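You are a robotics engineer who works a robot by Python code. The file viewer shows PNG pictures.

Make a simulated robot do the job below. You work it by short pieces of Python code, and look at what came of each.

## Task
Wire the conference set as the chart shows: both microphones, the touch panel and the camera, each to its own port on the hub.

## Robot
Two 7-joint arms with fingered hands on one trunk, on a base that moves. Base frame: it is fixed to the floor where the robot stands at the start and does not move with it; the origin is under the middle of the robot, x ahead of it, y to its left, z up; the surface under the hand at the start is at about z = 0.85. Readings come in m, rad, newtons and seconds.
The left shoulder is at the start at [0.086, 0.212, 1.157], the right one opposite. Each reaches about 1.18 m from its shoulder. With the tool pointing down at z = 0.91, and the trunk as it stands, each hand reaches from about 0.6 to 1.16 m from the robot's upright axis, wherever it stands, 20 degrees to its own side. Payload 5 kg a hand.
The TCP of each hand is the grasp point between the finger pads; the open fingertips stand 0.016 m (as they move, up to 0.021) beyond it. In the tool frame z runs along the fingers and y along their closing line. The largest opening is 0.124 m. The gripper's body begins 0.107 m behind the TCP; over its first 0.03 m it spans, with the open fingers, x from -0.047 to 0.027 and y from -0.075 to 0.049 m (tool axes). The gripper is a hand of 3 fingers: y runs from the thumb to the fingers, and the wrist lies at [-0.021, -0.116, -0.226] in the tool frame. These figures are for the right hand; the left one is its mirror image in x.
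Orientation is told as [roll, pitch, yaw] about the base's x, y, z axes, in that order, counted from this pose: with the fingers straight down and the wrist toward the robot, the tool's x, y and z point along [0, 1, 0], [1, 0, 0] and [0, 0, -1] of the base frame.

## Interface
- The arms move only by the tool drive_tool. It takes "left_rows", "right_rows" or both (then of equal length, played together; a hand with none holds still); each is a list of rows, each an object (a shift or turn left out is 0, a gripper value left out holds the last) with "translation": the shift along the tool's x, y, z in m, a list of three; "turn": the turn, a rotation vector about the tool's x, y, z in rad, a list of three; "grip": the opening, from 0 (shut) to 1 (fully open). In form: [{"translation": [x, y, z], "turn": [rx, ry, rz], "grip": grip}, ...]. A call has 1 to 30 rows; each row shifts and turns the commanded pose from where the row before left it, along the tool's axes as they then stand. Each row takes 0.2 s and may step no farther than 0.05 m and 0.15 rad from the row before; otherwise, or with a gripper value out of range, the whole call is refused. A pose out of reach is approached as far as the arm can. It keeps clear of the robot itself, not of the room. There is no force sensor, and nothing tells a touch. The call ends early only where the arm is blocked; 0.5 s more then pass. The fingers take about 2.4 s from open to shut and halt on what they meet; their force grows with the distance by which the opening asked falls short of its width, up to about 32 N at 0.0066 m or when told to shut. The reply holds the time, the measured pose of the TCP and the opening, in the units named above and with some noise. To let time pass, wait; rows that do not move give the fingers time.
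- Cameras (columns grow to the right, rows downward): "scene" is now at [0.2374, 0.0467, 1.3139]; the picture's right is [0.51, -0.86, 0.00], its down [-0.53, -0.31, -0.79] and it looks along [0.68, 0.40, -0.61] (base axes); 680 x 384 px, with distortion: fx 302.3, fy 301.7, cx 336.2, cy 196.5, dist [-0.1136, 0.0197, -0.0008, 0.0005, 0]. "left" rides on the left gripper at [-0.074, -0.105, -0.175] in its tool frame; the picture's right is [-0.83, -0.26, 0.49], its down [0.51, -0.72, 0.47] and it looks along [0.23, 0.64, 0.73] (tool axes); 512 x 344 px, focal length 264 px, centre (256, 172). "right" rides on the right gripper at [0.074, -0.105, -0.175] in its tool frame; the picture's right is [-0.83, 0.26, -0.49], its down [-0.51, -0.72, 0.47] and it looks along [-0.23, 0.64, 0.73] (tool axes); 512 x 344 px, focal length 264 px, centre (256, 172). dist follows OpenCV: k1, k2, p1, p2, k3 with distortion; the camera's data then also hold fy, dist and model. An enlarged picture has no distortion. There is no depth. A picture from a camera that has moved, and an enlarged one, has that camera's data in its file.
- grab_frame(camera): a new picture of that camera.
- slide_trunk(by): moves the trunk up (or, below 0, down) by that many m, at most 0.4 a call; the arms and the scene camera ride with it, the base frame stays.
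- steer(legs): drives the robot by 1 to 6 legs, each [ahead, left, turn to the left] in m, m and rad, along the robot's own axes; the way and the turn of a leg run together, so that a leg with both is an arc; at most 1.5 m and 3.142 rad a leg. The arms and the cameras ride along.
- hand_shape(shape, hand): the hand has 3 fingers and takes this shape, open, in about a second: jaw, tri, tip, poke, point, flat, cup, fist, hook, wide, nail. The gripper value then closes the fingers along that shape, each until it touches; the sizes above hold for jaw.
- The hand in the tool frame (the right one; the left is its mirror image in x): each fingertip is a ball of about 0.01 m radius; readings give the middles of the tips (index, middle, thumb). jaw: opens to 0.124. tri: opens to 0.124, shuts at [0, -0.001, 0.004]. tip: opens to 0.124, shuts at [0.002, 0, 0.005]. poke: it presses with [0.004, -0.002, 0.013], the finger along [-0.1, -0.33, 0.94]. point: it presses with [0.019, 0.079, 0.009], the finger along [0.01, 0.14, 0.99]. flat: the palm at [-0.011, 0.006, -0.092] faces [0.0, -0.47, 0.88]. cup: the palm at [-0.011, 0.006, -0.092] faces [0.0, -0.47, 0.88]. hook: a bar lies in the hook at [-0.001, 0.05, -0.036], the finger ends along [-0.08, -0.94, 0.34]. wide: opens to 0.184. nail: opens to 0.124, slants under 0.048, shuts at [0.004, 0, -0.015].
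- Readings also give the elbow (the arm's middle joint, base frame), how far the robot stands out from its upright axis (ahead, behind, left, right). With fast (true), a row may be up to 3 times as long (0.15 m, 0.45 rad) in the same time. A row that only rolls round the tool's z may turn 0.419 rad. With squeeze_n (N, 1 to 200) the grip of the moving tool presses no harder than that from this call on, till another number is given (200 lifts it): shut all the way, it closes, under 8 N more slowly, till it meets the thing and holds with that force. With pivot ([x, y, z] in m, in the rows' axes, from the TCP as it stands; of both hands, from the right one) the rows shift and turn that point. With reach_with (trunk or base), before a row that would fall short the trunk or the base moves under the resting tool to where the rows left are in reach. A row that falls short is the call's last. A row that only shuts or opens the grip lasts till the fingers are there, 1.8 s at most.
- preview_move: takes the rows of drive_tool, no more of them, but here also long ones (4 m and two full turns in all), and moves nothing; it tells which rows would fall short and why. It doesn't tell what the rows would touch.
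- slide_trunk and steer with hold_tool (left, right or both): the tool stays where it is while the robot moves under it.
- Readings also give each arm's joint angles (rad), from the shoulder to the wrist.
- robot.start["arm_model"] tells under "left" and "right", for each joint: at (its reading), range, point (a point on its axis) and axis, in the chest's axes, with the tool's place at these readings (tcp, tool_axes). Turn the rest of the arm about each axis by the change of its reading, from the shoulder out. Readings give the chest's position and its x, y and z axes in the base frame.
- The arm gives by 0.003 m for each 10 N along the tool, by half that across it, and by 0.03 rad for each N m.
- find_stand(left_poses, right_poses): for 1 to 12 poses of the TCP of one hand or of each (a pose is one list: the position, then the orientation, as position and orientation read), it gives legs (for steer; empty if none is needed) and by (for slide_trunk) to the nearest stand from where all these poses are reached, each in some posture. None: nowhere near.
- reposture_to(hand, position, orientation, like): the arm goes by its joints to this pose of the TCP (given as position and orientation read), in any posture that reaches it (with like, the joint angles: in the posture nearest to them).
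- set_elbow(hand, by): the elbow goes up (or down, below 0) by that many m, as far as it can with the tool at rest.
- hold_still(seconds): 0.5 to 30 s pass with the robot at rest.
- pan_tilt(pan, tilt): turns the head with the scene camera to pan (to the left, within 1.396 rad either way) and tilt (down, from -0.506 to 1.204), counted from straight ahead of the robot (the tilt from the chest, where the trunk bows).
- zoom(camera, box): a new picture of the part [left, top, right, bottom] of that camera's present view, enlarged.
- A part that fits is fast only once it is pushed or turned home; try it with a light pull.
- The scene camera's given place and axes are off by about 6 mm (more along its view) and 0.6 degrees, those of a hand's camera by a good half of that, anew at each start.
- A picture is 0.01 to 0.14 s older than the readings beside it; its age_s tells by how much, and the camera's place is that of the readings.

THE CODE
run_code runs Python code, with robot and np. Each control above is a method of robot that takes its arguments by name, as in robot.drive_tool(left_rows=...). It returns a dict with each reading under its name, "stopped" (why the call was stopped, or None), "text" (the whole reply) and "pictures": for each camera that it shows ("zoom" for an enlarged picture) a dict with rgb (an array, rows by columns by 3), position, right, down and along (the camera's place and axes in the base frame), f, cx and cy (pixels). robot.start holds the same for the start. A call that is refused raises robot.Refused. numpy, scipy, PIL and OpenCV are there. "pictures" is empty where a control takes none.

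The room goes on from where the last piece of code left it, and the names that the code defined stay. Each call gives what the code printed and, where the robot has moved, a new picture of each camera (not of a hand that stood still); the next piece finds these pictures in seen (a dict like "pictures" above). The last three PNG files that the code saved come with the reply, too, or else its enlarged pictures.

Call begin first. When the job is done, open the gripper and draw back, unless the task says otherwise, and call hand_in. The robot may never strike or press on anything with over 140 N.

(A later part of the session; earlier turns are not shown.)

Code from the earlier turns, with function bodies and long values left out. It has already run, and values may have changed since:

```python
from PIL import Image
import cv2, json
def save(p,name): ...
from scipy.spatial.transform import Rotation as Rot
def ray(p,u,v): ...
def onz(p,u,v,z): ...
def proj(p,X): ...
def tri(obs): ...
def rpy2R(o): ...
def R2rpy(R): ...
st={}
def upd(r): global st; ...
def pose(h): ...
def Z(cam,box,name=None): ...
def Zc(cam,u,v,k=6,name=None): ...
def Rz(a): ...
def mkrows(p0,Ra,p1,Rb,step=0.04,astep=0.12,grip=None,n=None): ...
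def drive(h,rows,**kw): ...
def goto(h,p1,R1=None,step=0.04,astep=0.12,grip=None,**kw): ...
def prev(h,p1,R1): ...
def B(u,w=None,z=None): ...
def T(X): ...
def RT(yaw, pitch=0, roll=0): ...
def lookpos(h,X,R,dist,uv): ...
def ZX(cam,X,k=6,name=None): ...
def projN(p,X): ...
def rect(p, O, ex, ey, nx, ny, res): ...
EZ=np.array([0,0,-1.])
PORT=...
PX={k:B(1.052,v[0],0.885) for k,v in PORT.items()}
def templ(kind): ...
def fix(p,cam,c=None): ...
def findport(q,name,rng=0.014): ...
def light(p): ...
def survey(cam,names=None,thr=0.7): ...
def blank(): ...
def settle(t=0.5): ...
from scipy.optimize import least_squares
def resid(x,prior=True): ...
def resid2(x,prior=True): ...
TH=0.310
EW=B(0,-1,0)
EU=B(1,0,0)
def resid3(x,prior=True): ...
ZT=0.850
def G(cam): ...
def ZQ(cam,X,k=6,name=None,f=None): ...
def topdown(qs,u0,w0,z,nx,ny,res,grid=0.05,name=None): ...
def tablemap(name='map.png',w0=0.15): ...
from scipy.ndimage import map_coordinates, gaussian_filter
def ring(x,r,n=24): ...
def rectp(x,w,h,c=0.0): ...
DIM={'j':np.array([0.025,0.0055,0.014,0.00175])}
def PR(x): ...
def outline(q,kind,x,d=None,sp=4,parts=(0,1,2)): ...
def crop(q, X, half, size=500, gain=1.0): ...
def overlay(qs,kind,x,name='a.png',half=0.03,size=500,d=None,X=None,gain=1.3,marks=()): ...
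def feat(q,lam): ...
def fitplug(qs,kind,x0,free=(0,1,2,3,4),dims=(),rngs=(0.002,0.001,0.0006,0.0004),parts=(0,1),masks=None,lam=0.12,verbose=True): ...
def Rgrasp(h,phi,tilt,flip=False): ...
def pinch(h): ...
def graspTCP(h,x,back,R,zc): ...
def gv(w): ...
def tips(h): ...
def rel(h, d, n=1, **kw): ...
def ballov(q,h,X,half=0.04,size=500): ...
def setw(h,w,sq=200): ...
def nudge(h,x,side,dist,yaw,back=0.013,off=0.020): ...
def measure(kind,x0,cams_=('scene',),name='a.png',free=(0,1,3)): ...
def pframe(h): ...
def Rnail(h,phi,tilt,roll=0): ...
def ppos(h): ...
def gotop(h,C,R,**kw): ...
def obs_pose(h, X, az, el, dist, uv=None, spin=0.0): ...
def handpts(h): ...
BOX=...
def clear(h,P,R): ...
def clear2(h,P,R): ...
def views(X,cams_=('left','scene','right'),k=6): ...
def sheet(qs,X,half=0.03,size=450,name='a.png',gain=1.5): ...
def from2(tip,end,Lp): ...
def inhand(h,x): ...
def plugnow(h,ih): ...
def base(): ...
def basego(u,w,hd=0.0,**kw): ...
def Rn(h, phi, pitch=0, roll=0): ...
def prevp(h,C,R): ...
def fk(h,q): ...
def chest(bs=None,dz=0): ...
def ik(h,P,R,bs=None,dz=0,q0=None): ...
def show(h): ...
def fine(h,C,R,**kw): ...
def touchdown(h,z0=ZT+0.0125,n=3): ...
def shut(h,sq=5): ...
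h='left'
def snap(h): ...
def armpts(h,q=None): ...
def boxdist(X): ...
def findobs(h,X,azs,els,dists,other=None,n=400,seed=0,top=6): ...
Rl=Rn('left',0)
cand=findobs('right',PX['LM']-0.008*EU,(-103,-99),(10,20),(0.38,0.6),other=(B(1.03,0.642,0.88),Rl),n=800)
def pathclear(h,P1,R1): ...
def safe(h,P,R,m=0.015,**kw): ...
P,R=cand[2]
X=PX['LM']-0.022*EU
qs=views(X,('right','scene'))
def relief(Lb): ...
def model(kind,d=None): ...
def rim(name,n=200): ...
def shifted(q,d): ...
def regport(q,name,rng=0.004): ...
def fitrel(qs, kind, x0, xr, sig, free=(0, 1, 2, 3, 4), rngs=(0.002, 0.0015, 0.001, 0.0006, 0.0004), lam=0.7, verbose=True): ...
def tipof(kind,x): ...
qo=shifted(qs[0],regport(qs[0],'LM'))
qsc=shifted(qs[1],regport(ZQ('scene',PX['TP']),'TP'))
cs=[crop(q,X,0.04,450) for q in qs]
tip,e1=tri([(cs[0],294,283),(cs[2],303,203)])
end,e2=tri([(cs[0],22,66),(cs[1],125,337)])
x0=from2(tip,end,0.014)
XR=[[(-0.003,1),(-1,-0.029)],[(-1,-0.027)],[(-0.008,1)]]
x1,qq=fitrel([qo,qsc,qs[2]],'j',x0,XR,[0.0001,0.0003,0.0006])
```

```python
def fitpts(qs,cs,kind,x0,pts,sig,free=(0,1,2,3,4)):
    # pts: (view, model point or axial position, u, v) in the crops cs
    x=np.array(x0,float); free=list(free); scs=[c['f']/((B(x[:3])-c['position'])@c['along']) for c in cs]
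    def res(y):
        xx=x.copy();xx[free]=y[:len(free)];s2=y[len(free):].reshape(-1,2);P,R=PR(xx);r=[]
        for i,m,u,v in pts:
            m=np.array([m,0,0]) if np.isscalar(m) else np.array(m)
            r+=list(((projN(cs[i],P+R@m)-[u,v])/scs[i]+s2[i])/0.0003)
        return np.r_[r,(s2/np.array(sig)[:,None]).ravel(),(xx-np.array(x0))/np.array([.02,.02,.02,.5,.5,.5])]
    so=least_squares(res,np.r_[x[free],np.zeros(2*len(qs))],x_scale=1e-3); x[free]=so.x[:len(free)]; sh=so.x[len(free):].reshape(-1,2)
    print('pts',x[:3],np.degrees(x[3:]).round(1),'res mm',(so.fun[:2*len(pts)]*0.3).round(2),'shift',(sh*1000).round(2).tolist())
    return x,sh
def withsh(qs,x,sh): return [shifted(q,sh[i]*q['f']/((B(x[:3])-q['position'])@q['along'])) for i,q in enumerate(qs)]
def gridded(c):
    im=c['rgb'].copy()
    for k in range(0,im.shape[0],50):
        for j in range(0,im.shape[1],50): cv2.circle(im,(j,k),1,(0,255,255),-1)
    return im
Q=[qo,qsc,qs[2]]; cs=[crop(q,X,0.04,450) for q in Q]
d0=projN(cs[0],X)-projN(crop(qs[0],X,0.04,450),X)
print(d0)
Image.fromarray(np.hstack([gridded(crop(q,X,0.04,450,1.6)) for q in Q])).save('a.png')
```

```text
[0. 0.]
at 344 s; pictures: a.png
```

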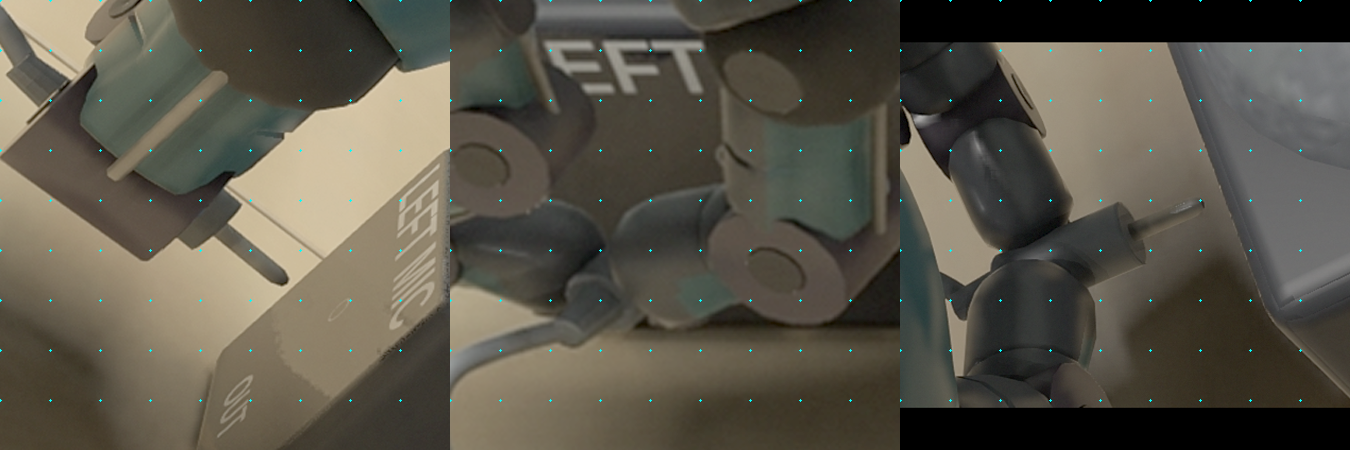

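```python
SIG=[0.0001,0.0003,0.0007]
x1,sh=fitpts(Q,cs,'j',x0,[(0,0.014,286,282),(0,0,215,225),(0,-0.037,14,67),(1,-0.037,122,335),(2,0.014,301,204),(2,0,232,232)],SIG)
print('tip-port',T(tipof('j',x1)-PX['LM'])*1000)
x2_,qq=fitrel(withsh(Q,x1,sh),'j',x1,XR,[0.0001,0.0002,0.0004],rngs=(0.0006,0.0005,0.0004))
print('tip-port',T(tipof('j',x2_)-PX['LM'])*1000, 'pinch',T(ppos('left')))
overlay(qq,'j',x2_,'a.png',half=0.03,size=450,X=X,gain=1.6,marks=[PX['LM']])
```

```text
pts [1.0245 0.642  0.8891] [1.8 3.6 0. ] res mm [ 0.14  0.43  0.26  0.46 -0.23 -0.74  0.09  0.23 -0.02 -0.65 -0.15  0.47] shift [[-0.02, -0.02], [-0.09, -0.23], [0.94, 1.0]]
tip-port [-8.5692  0.5689 -2.2502]
fit [1.024  0.6412 0.8896] deg [-1.   3.3  0. ] n [167, 27, 119] inl [0.83, 0.56, 0.85] shift mm [[-0.06, -0.05], [0.21, -0.13], [0.45, -0.81]]
tip-port [-8.9952 -0.9318 -1.7019] pinch [1.0046 0.6422 0.8964]
at 344 s; pictures: a.png
```

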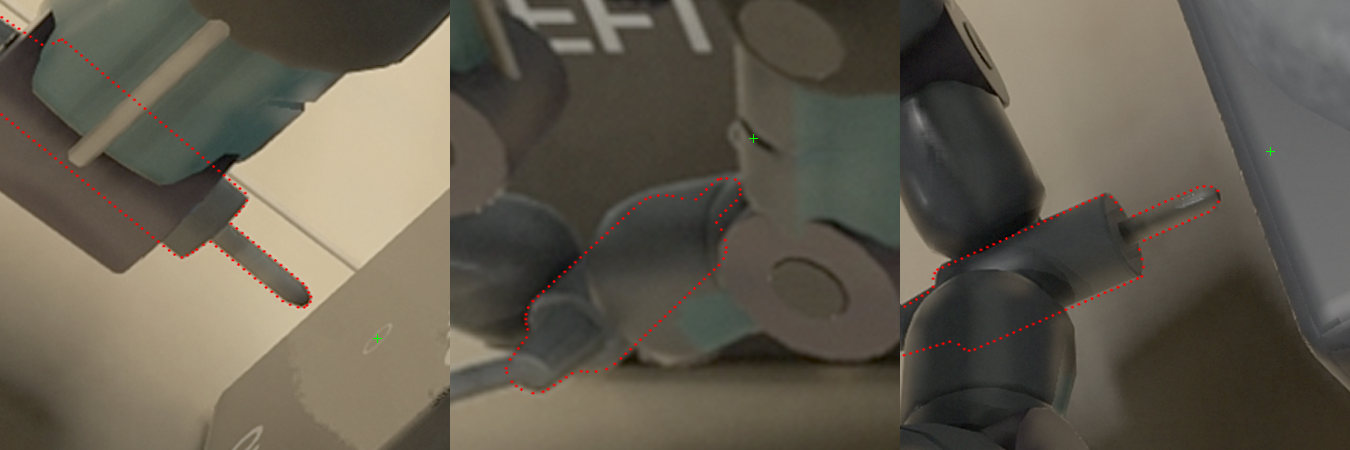

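```python
def adjust(h,d,rv=(0,0,0),piv=None,n=1,**kw):
    # d and rv in the table frame; rv about the point piv (base frame)
    P,R=pose(h); piv=ppos(h) if piv is None else piv
    dR=Rot.from_rotvec(B(np.array(rv,float))).as_matrix()
    return drive(h,mkrows(P,R,piv+dR@(P-piv)+B(np.array(d,float)),dR@R,n=n)+[{}],**kw)
def movex(x,d,rv,piv):
    P,R=PR(x); dR=Rot.from_rotvec(B(np.array(rv,float))).as_matrix()
    return np.r_[T(piv+dR@(P-piv))+d,Rot.from_matrix(Rz(-TH)@dR@R).as_euler('ZYX')]
def look(h,port,kind,xp,XR=XR,half=0.03,reg=True,rngs=(0.001,0.0007,0.0005,0.0004),free=(0,1,2,3,4)):
    global OSH,QQ
    o='left' if h=='right' else 'right'; X=PX[port]-0.018*EU
    qo,qs_=views(X,(o,'scene')); qh=ZQ(h,X,4)
    if reg: OSH=regport(qo,port)
    x,QQ=fitrel([shifted(qo,OSH),qs_,qh],kind,xp,XR,[0.0001,0.0003,0.0007],rngs=rngs,free=free)
    print('tip-port mm',(T(tipof(kind,x)-PX[port])*1000).round(2),'pinch',T(ppos(h)),st[h+'_grip_width'])
    overlay(QQ,kind,x,'a.png',half=half,size=450,X=X,gain=1.6,marks=[PX[port]])
    return x
xc=x2_; tp=tipof('j',xc); d=np.array([0.0065,0.0005,0.0019]); rv=[0,-np.radians(3),0]
adjust(h,d,rv,tp,3); settle(); xc=look(h,'LM','j',movex(xc,d,rv,tp))
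```

```text
reg right LM [1.3  0.07] mm score 3.41
fit [1.03   0.6441 0.8905] deg [4.9 2.4 0.1] n [157, 25, 57] inl [0.98, 0.88, 0.79] shift mm [[0.02, -0.02], [-0.13, 0.15], [0.8, 1.84]]
tip-port mm [-3.05  3.41 -0.6 ] pinch [1.0102 0.6435 0.897 ] 0.0025
at 346 s; pictures: scene, left, a.png
```

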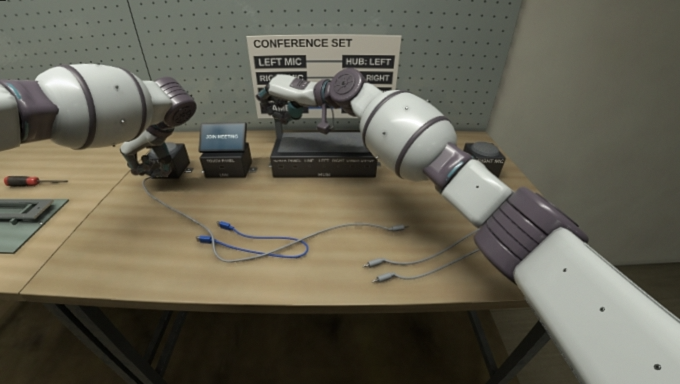

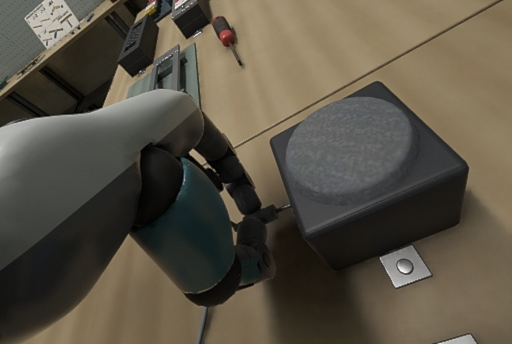

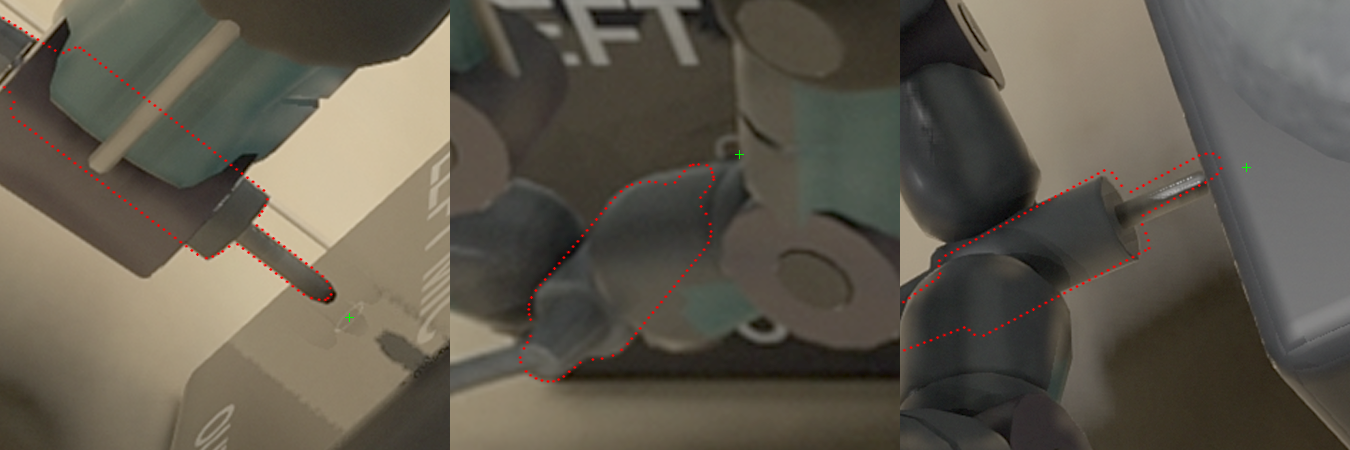

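```python
def ownref(q,x):
    uv=projN(q,B(x[:3])); r=q['raw']; return (uv-[r['cx'],r['cy']])/r['f']
OWN=ownref(qq[2],x2_); xp=movex(x2_,d,rv,tp)
def look(h,port,kind,xp,XR=XR,half=0.03,reg=True,rngs=(0.0012,0.0008,0.0005,0.0004),free=(0,1,2,3,4),usescene=True):
    global OSH,QQ,OWN
    o='left' if h=='right' else 'right'; X=PX[port]-0.018*EU
    qo,qs_=views(X,(o,'scene')); qh=ZQ(h,X,4)
    if reg: OSH=regport(qo,port)
    s0=OWN*qh['f']+[qh['cx'],qh['cy']]-projN(qh,B(xp[:3])); sc=qh['f']/((X-qh['position'])@qh['along'])
    x,QQ=fitrel([shifted(qo,OSH),qs_,shifted(qh,s0)],kind,xp,[XR[0],XR[1] if usescene else [],XR[2]],[0.0001,0.0003,0.0007],rngs=rngs,free=free)
    print('own-view offset mm',((np.array([QQ[2]['cx']-qh['cx'],QQ[2]['cy']-qh['cy']]))/sc*1000).round(2),'per mm left',((projN(qh,X+B(0,0.001,0))-projN(qh,X))/sc*1000).round(2))
    OWN=ownref(QQ[2],x)
    print('tip-port mm',(T(tipof(kind,x)-PX[port])*1000).round(2),'pinch',T(ppos(h)),st[h+'_grip_width'])
    overlay(QQ,kind,x,'a.png',half=half,size=450,X=X,gain=1.6,marks=[PX[port]])
    return x
xc=look(h,'LM','j',xp)
```

```text
reg right LM [1.3  0.07] mm score 3.33
fit [1.0299 0.6417 0.8913] deg [-0.2  0.9  0.1] n [164, 26, 110] inl [0.89, 0.73, 0.86] shift mm [[-0.01, -0.04], [0.25, -0.01], [0.75, -0.25]]
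own-view offset mm [-0.46  1.37] per mm left [-0.24 -0.81]
tip-port mm [-3.09 -0.25  0.62] pinch [1.0102 0.6435 0.897 ] 0.0025
at 346 s; pictures: a.png
```

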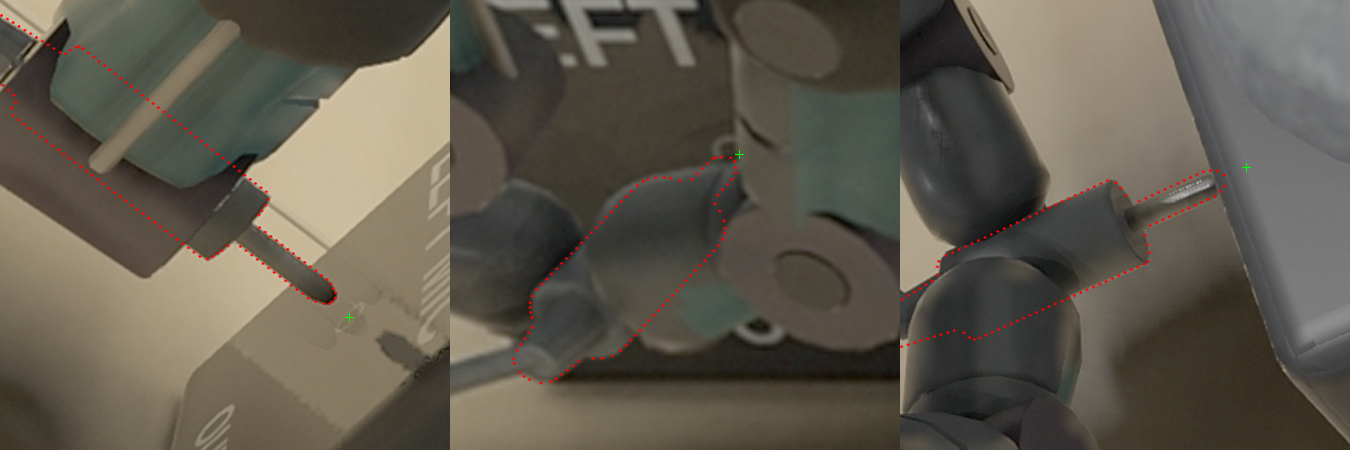

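```python
d=np.array([0,0.0002,-0.0006]); adjust(h,d); xc[:3]+=d
d=np.array([0.008,0,0]); adjust(h,d,n=6); settle(); xc[:3]+=d
X=PX['LM']-0.018*EU; qs=views(X,('right','scene')); qs.append(ZQ('left',X,4)); qs[0]=shifted(qs[0],OSH)
overlay(qs,'j',xc,'a.png',half=0.03,size=450,X=X,gain=1.6,marks=[PX['LM']]); show(h)
```

```text
left pinch [1.018  0.6445 0.8966] w 0.0025 q [2.321, 0.663, -2.093, 1.112, 1.244, -1.574, 2.11] elbow [0.579 0.637 1.215]
at 348 s; pictures: scene, left, a.png
```

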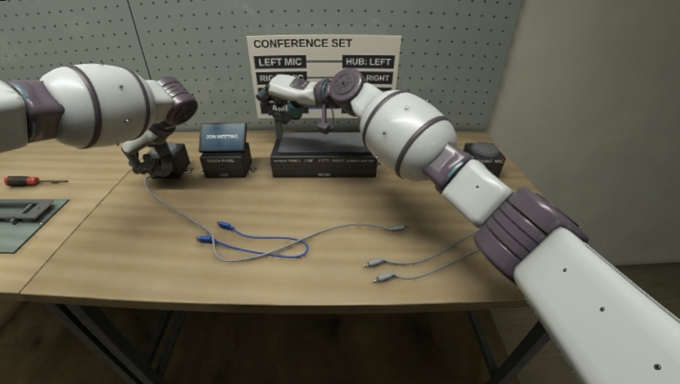

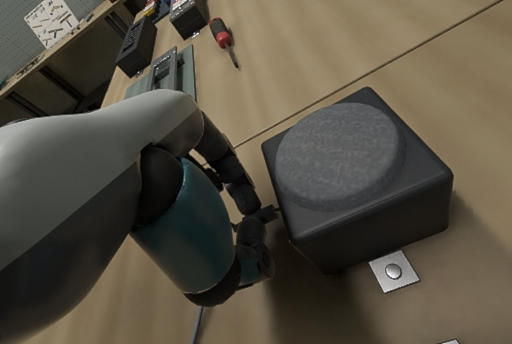

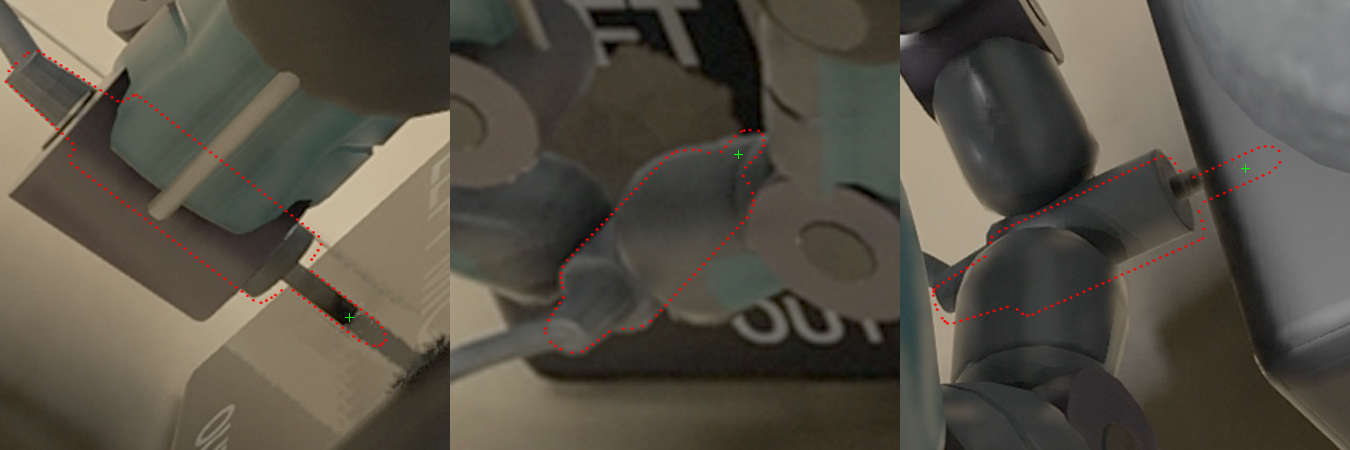

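```python
def pushseq(h,port,steps,name='a.png',half=0.022,extra=None):
    o='left' if h=='right' else 'right'; X=PX[port]-0.014*EU; rows=[]
    for s_ in steps:
        if s_: adjust(h,[s_,0,0],n=max(1,int(abs(s_)/0.001)))
        settle(); print(s_,T(ppos(h)),st[h+'_grip_width'],st[h+'_fingertips'][0],st[h+'_fingertips'][2])
        a=crop(shifted(ZQ(o,X),OSH),X,half,340,1.6)['rgb']; b=crop(ZQ(h,ppos(h),4),ppos(h)+0.005*EU,0.03,340,1.6)['rgb']
        rows.append(np.vstack([a,b]))
    Image.fromarray(np.hstack(rows)).save(name)
pushseq(h,'LM',[0.003,0.003,0.003])
```

```text
0.003 [1.0209 0.6438 0.8985] 0.0026 [-0.0069, 0.0104, -0.0141] [-0.0027, -0.0151, -0.0161]
0.003 [1.0243 0.6444 0.8981] 0.0025 [-0.0065, 0.0102, -0.014] [-0.0027, -0.0151, -0.0161]
0.003 [1.0257 0.6432 0.8981] 0.0024 [-0.0065, 0.0102, -0.014] [-0.0023, -0.015, -0.0161]
at 353 s; pictures: scene, left, a.png
```

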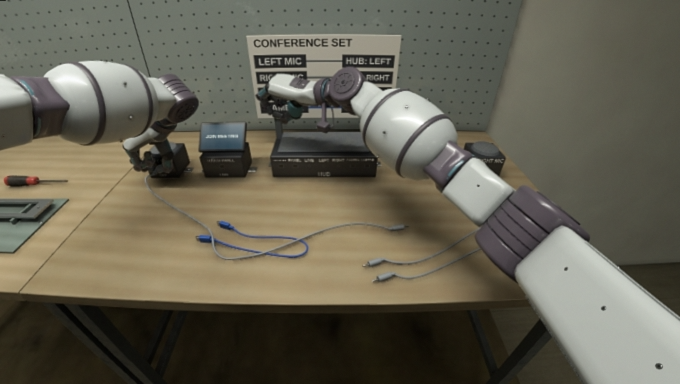

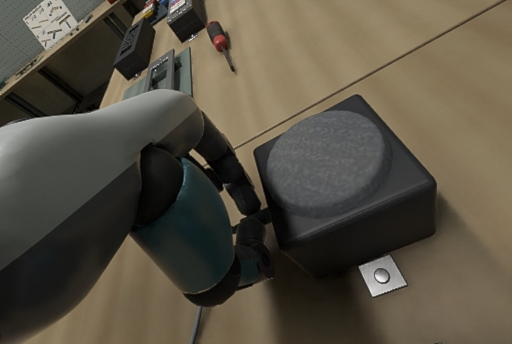

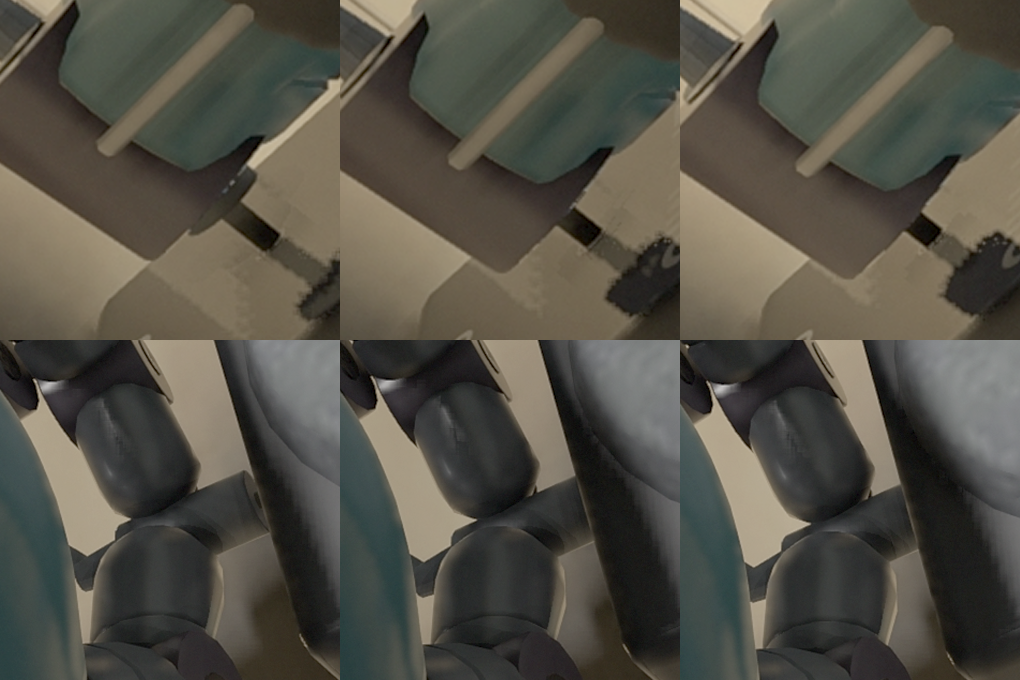

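```python
def depthview(h,port,kind,name='a.png',gap=0.0,half=0.035):
    o='left' if h=='right' else 'right'; X=PX[port]-0.02*EU; qs=views(X,(o,'scene')); qs.append(ZQ(h,X,4)); qs[0]=shifted(qs[0],OSH)
    xh=np.r_[T(PX[port])-[gap,0,0],0,0,0]
    overlay(qs,kind,xh,name,half=half,size=450,X=X,gain=1.6,marks=[PX[port]]); return qs
qs=depthview(h,'LM','j')
```

```text
at 353 s; pictures: a.png
```

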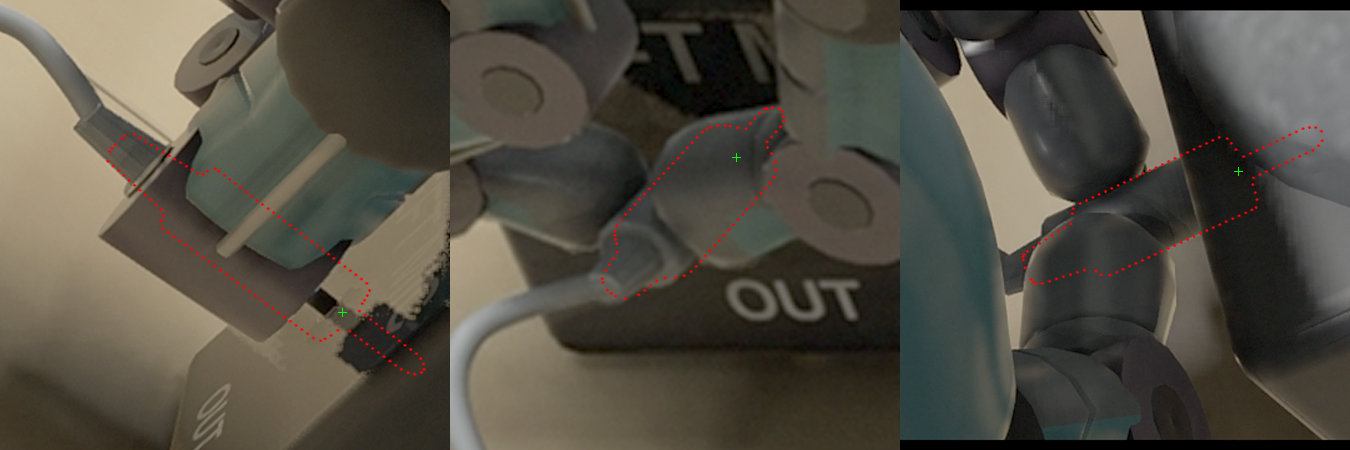

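```python
drive(h,[{'grip':0.0}]*4,squeeze_n=25); print(st[h+'_grip_width'],st[h+'_fingertips'])
def pushseq(h,port,steps,name='a.png',half=0.03):
    o='left' if h=='right' else 'right'; X=PX[port]-0.02*EU; rows=[]
    for s_ in steps:
        if s_: adjust(h,[s_,0,0],n=max(1,int(abs(s_)/0.001)))
        settle(); print(s_,T(ppos(h)),st[h+'_grip_width'],st[h+'_fingertips'][0],st[h+'_fingertips'][2])
        a=gridded(crop(ZQ(o,X),X,half,400,1.6)); b=crop(ZQ(h,ppos(h),4),ppos(h)+0.005*EU,0.03,400,1.6)['rgb']
        rows.append(np.vstack([a,b[50:350]]))
    Image.fromarray(np.hstack(rows)).save(name)
pushseq(h,'LM',[0,0.003,0.003])
```

```text
0.0003 [[-0.0069, 0.0098, -0.0124], [0.0129, -0.0024, -0.071], [-0.001, -0.0136, -0.0159]]
0 [1.028  0.6447 0.8983] 0.0003 [-0.0073, 0.0092, -0.0128] [-0.001, -0.0136, -0.0159]
0.003 [1.0283 0.6441 0.8987] 0.0 [-0.0083, 0.0087, -0.0125] [-0.0018, -0.014, -0.0157]
0.003 [1.0318 0.6438 0.8974] 0.0004 [-0.0055, 0.0099, -0.0138] [-0.0026, -0.0154, -0.0158]
at 357 s; pictures: scene, left, a.png
```

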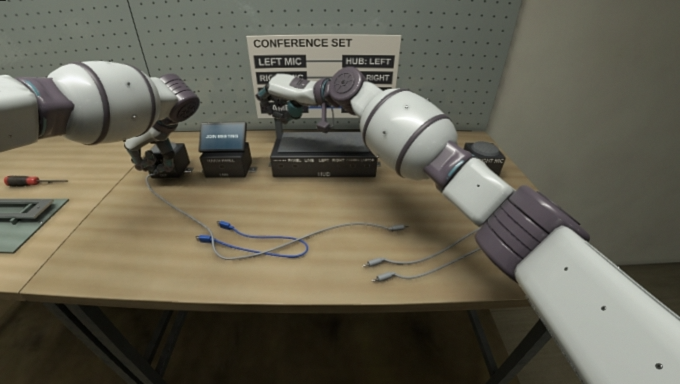

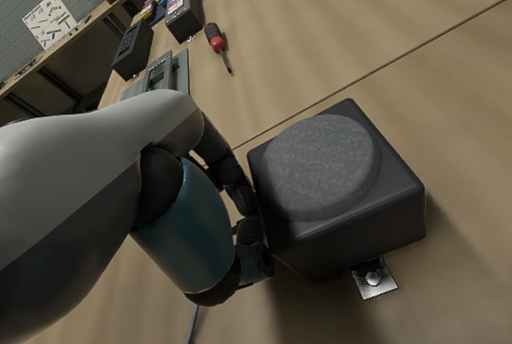

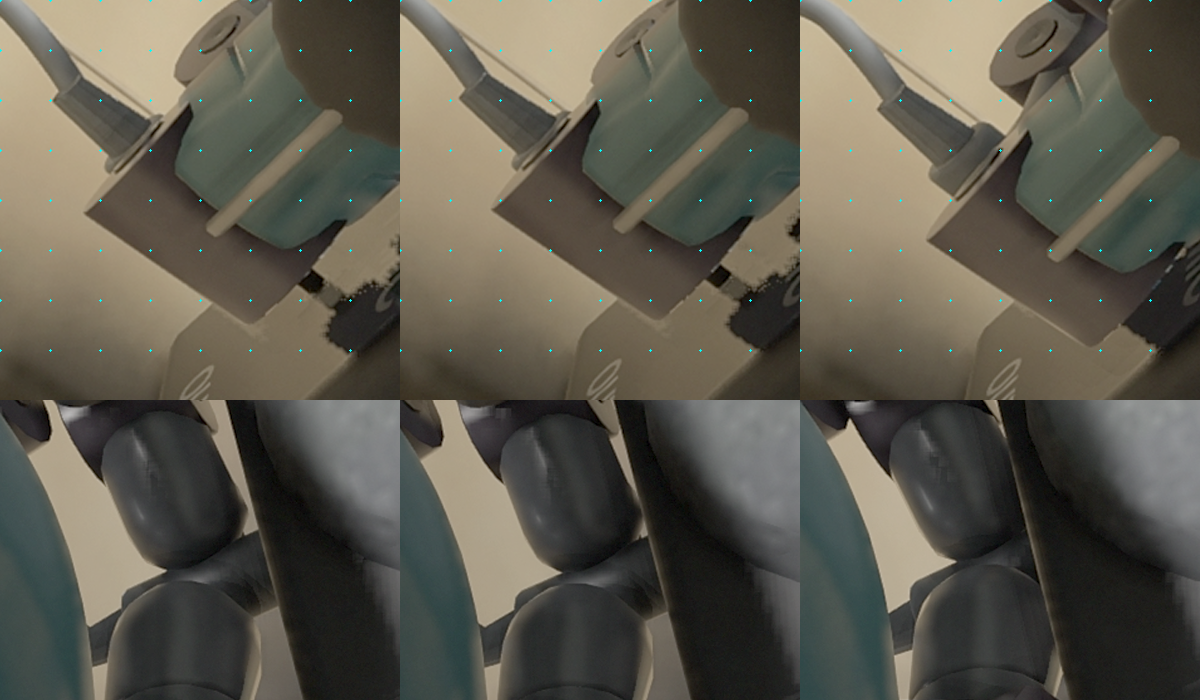

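```python
setw(h,0.022); rel(h,[-0.012,0,0.0],3); rel(h,[-0.02,0,0.03],3); settle()
def gapfit(port,kind,cams_,name='a.png',g0=0.002,half=0.03):
    X=PX[port]-0.015*EU; qs=[]
    for c in cams_:
        q=ZQ(c,X,6); qs.append(q)
    xh=np.r_[T(PX[port])-[0,0,0],0,0,0]
    Image.fromarray(np.hstack([crop(q,X,half,600,1.7)['rgb'] for q in qs])).save(name); return qs
qs=gapfit('LM','j',('right','scene'))
```

```text
at 363 s; pictures: scene, left, a.png
```

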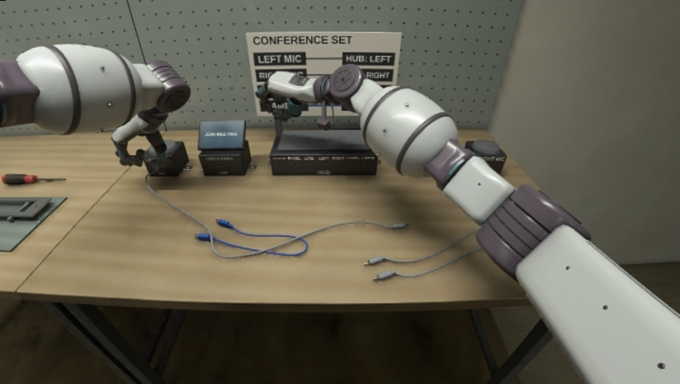

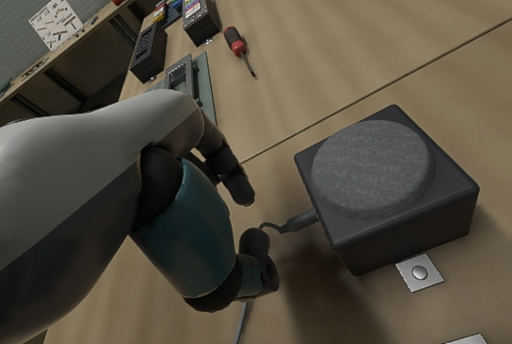

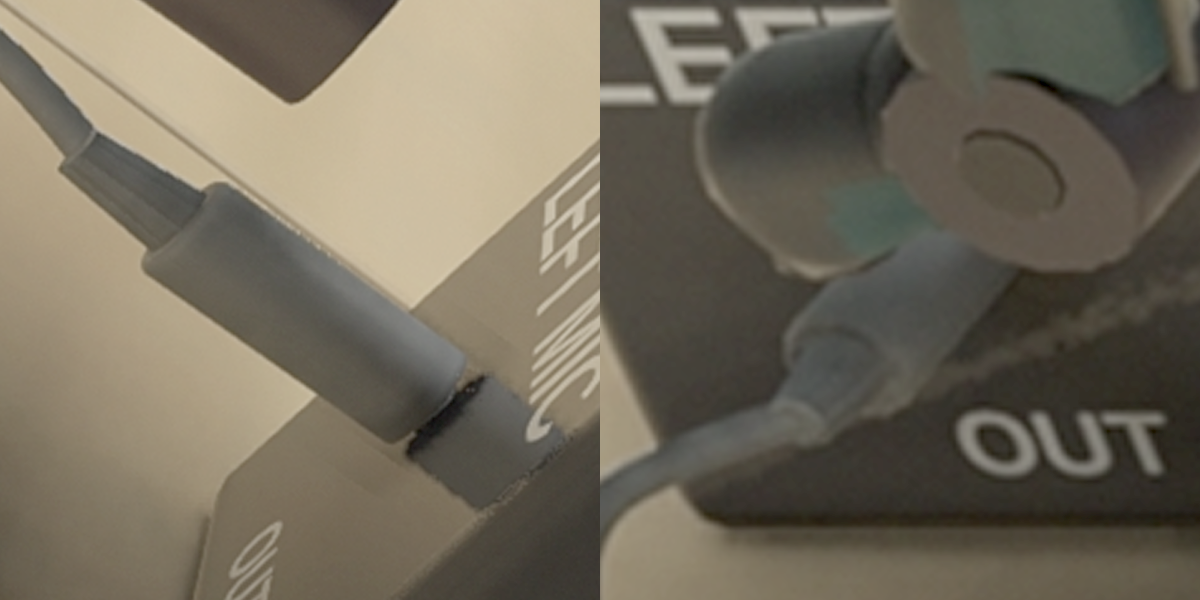

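```python
def gapview(h,port,half=0.012,size=340):
    o='left' if h=='right' else 'right'; X=PX[port]-0.003*EU
    return gridded(crop(ZQ(o,X),X,half,size,1.7))
Rl=Rn(h,0); C=PX['LM']+B(-0.0375,0.0015,0.0005)
fine(h,C+[0,0,0.025],Rl); fine(h,C,Rl,step=0.008); print(T(ppos(h)))
ims=[gapview(h,'LM')]
drive(h,[{'grip':0.0}],squeeze_n=15); drive(h,[{}]*3); print(st[h+'_grip_width'],st[h+'_fingertips'])
ow=[snap(h)]
for s_ in [0.003,0.003,0.002]:
    adjust(h,[s_,0,0],n=3); settle(); print(T(ppos(h)),st[h+'_grip_width'],st[h+'_fingertips']); ims.append(gapview(h,'LM')); ow.append(snap(h))
Image.fromarray(np.vstack([np.hstack(ims),np.hstack(ow)])).save('a.png')
```

```text
[1.0092 0.6429 0.8918]
0.0002 [[-0.0061, 0.0086, -0.0145], [0.0129, -0.003, -0.0705], [-0.0026, -0.0121, -0.0168]]
[1.0101 0.6438 0.8917] 0.0002 [[-0.0061, 0.0086, -0.0145], [0.0126, -0.0021, -0.0713], [-0.0026, -0.0121, -0.0168]]
[1.0122 0.6433 0.893 ] 0.0002 [[-0.0061, 0.0086, -0.0145], [0.0126, -0.0021, -0.0713], [-0.0009, -0.0122, -0.0177]]
[1.014  0.6431 0.8937] 0.0002 [[-0.0061, 0.0086, -0.0145], [0.0126, -0.0021, -0.0713], [-0.0002, -0.0116, -0.0166]]
at 374 s; pictures: scene, left, a.png
```

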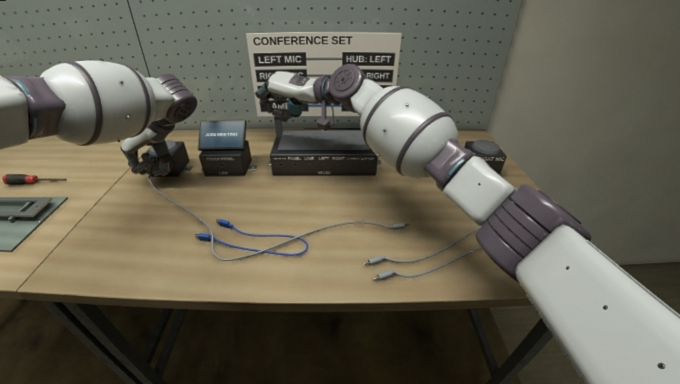

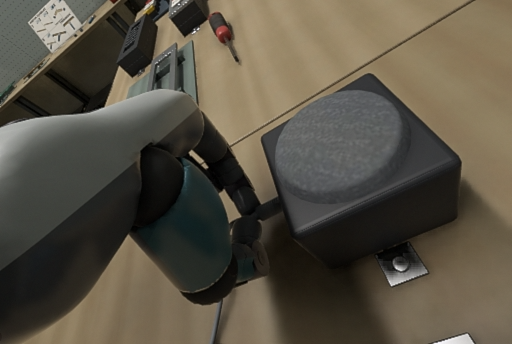

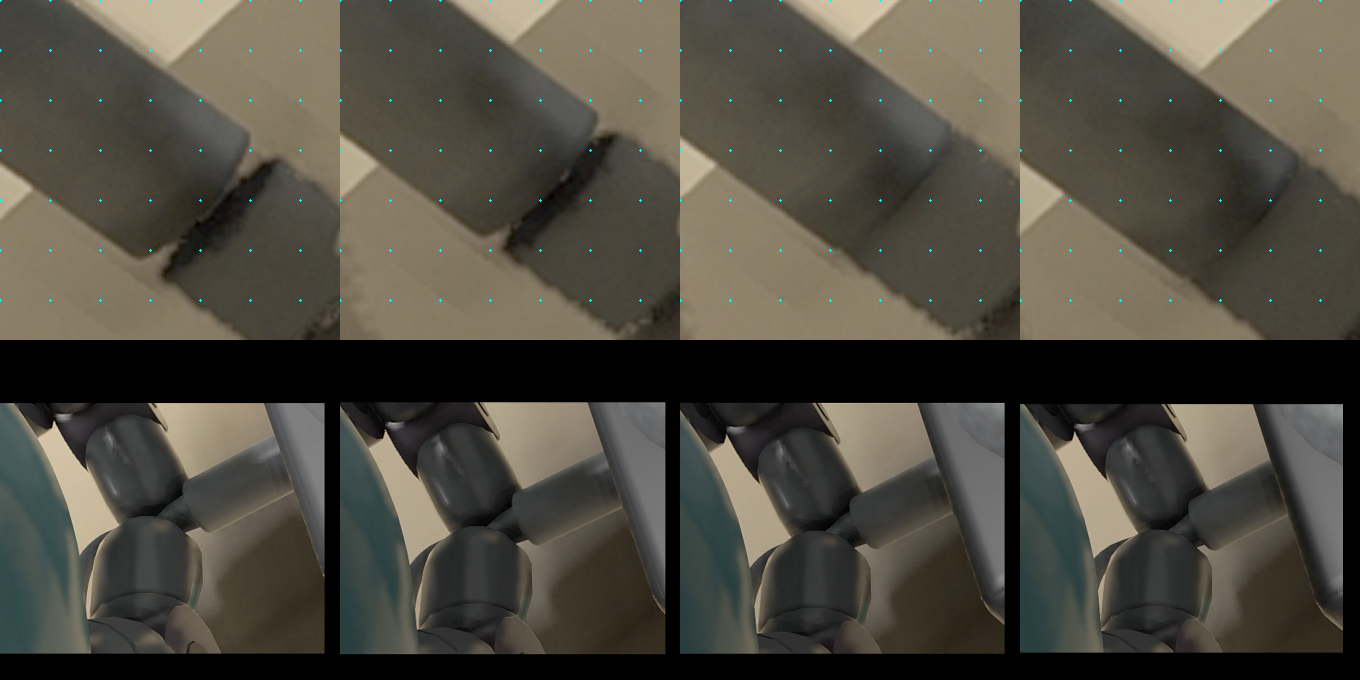

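```python
ims=[]
adjust(h,[-0.004,0,0],n=3); drive(h,[{'grip':0.0}]*3,squeeze_n=2); settle(); print(T(ppos(h)),st[h+'_grip_width']); ims.append(gapview(h,'LM'))
adjust(h,[-0.004,0,0],n=4); settle(); print(T(ppos(h)),st[h+'_grip_width']); ims.append(gapview(h,'LM'))
setw(h,0.022); rel(h,[-0.005,0,0.04],4); settle(); ims.append(gapview(h,'LM'))
Image.fromarray(np.hstack(ims)).save('a.png')
```

```text
[1.0129 0.6432 0.8929] 0.0002
[1.0121 0.6432 0.8931] 0.0002
at 381 s; pictures: scene, left, a.png
```

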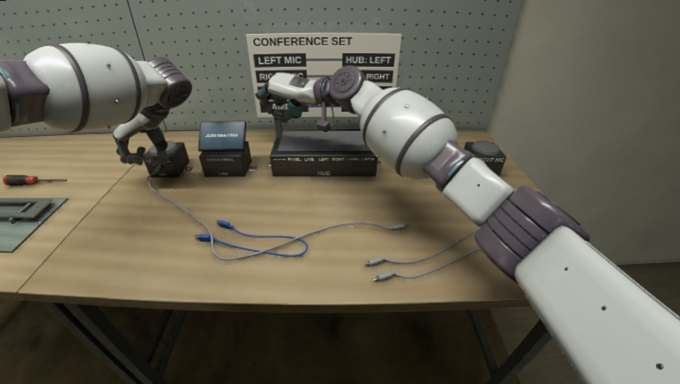

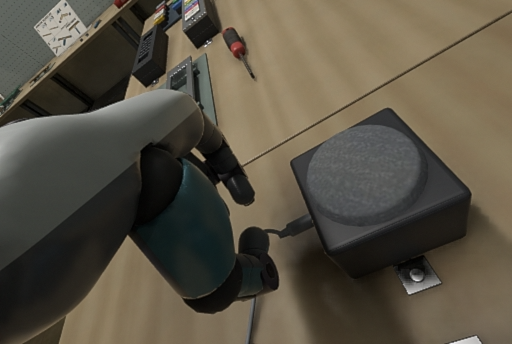

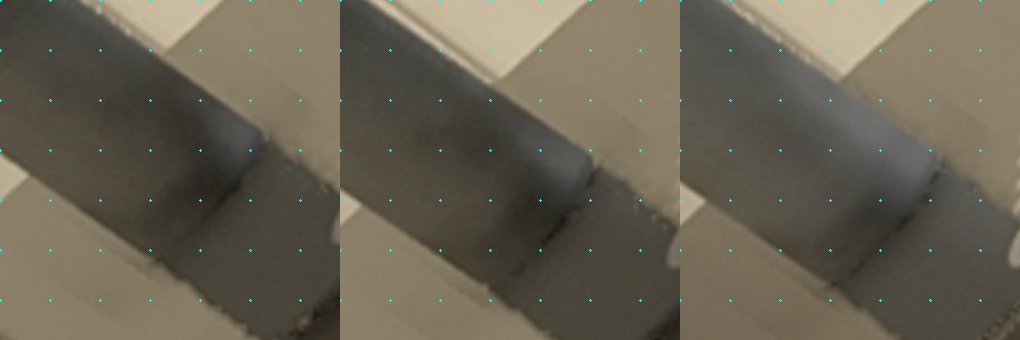

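```python
rel('left',[-0.08,0,0.10],4)
rel('right',[-0.15,-0.1,0.06],5)
safe('right',B(0.78,-0.30,1.08),RT(0.0))
def pick(h,kind,x0,back,w0,sq=5,roll=0.0,hover=True,lift=0.032):
    if st[h+'_shape']!='nail': upd(robot.hand_shape(shape='nail',hand=h))
    setw(h,w0)
    x=np.array(x0,float); P,Rp=PR(x); Rg=Rn(h,x[3])
    Cv=P-0.035*Rp[:,0]; Cv[2]=ZT+0.075
    safe(h,Cv-Rg@pframe(h)[3],Rg); settle(); show(h)
    return measure(kind,x,(h,))
safe('left',B(0.88,0.35,1.03),Rn('left',np.radians(-45)))
xg2=pick('left','j',[0.840,-0.002,ZT+.006,np.radians(-80),0,0],0.0175,0.022)
```

```text
left pinch [0.8387 0.0304 0.9271] w 0.0229 q [2.457, 0.22, -1.96, 1.819, 1.091, -1.386, 1.929] elbow [0.647 0.436 1.281]
fit [0.8407 0.0005 0.856 ] deg [-78.9   0.    0. ] n [179] inl [0.89]
at 396 s; pictures: scene, right, left, a.png
```

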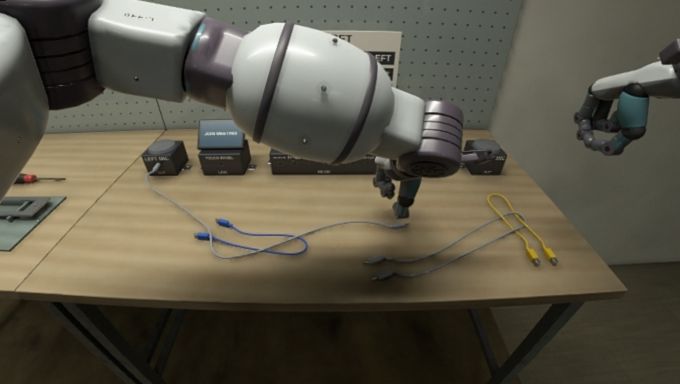

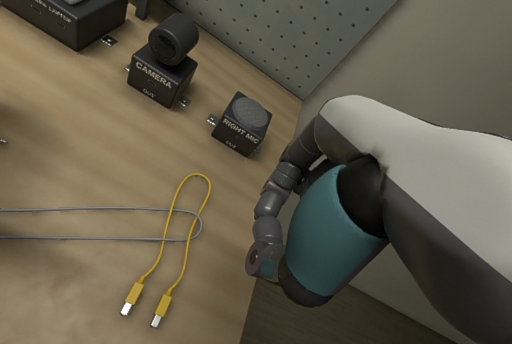

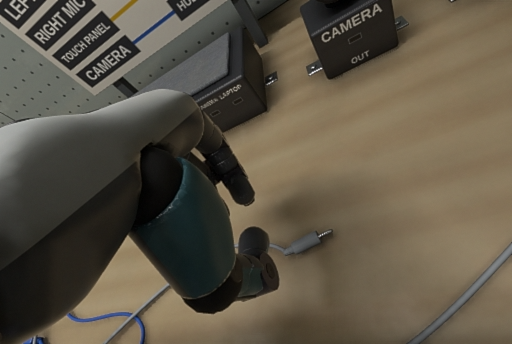

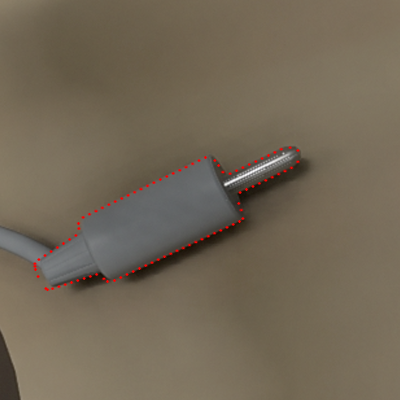

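```python
def grab(h,x,back,sq=5,n=3,zc=0.0105):
    Rg=Rn(h,x[3]); P,Rp=PR(x); C=P-back*Rp[:,0]; C[2]=ZT+zc
    gotop(h,C+[0,0,0.045],Rg); fine(h,C+[0,0,0.014],Rg,step=0.015); print('aim',T(C),T(ppos(h)))
    z0=snap(h); touchdown(h,n=n); shut(h,sq); z1=snap(h)
    rel(h,[0,0,0.024],3); settle(); z2=snap(h); print(st[h+'_grip_width'])
    drive(h,[{'grip':0.0}]*2,squeeze_n=10); settle(5); print(st[h+'_grip_width'],st[h+'_fingertips']); z3=snap(h)
    Image.fromarray(np.hstack([z0,z1,z2,z3])).save('a.png')
h='left'; grab(h,xg2,0.018)
assert st[h+'_grip_width']>0.0015
gotop(h,B(0.85,0.12,1.02),Rn(h,np.radians(-70)),step=0.015); print(st[h+'_grip_width'])
gotop(h,B(0.86,0.45,1.15),Rn(h,np.radians(-60)),step=0.02); print(st[h+'_grip_width'])
gotop(h,B(0.82,0.80,1.15),Rn(h,np.radians(-50)),step=0.02); show(h)
```

```text
aim [0.8372 0.0182 0.8605] [0.8371 0.0203 0.8749]
down [0.0133 0.0112 0.0106 0.0105]
shut [0.0129, 0.0065, 0.0065, 0.0065] [[-0.0064, 0.0107, -0.0151], [0.0122, -0.0042, -0.0684], [-0.003, -0.0155, -0.0175]] 0.0105
0.0056
0.0033 [[-0.0061, 0.0104, -0.0142], [0.0123, -0.0031, -0.071], [-0.0035, -0.0152, -0.0171]]
0.0033
0.0033
left pinch [0.8183 0.8036 1.15  ] w 0.0034 q [2.648, 1.384, -1.738, 1.686, 1.091, -1.515, 0.988] elbow [0.3   0.831 1.212]
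at 424 s; pictures: scene, left, a.png
```

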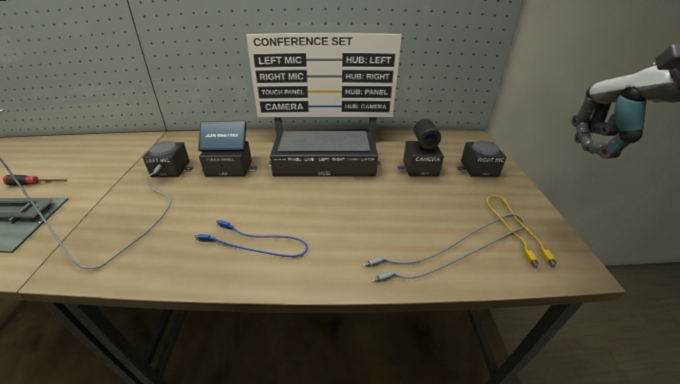

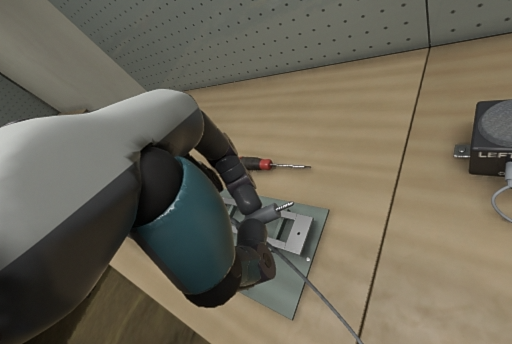

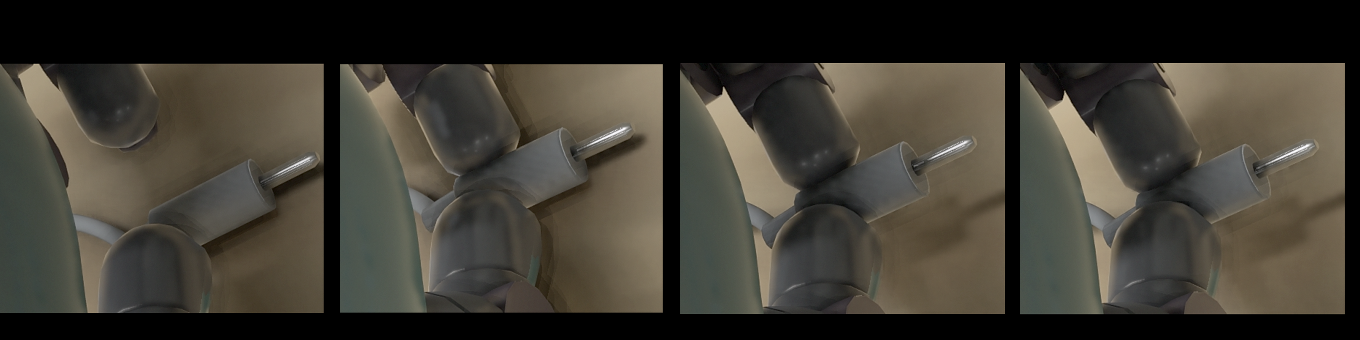

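```python
Rp_=Rn(h,np.radians(-25)); print(prevp(h,B(0.98,0.77,0.862),Rp_))
gotop(h,B(0.93,0.79,1.02),Rp_,step=0.015); gotop(h,B(0.985,0.77,0.90),Rp_,step=0.015); fine(h,B(0.985,0.77,0.866),Rp_,step=0.008)
setw(h,0.022); rel(h,[0,0,0.08],4); show(h)
safe(h,B(0.80,0.72,1.10),RT(0.0))
tablemap(w0=0.25);
```

```text
every row is in reach
left pinch [0.984  0.7693 0.9491] w 0.024 q [2.323, 0.984, -1.868, 1.278, 0.997, -1.417, 1.566] elbow [0.48  0.744 1.195]
at 437 s; pictures: scene, left, map.png
```

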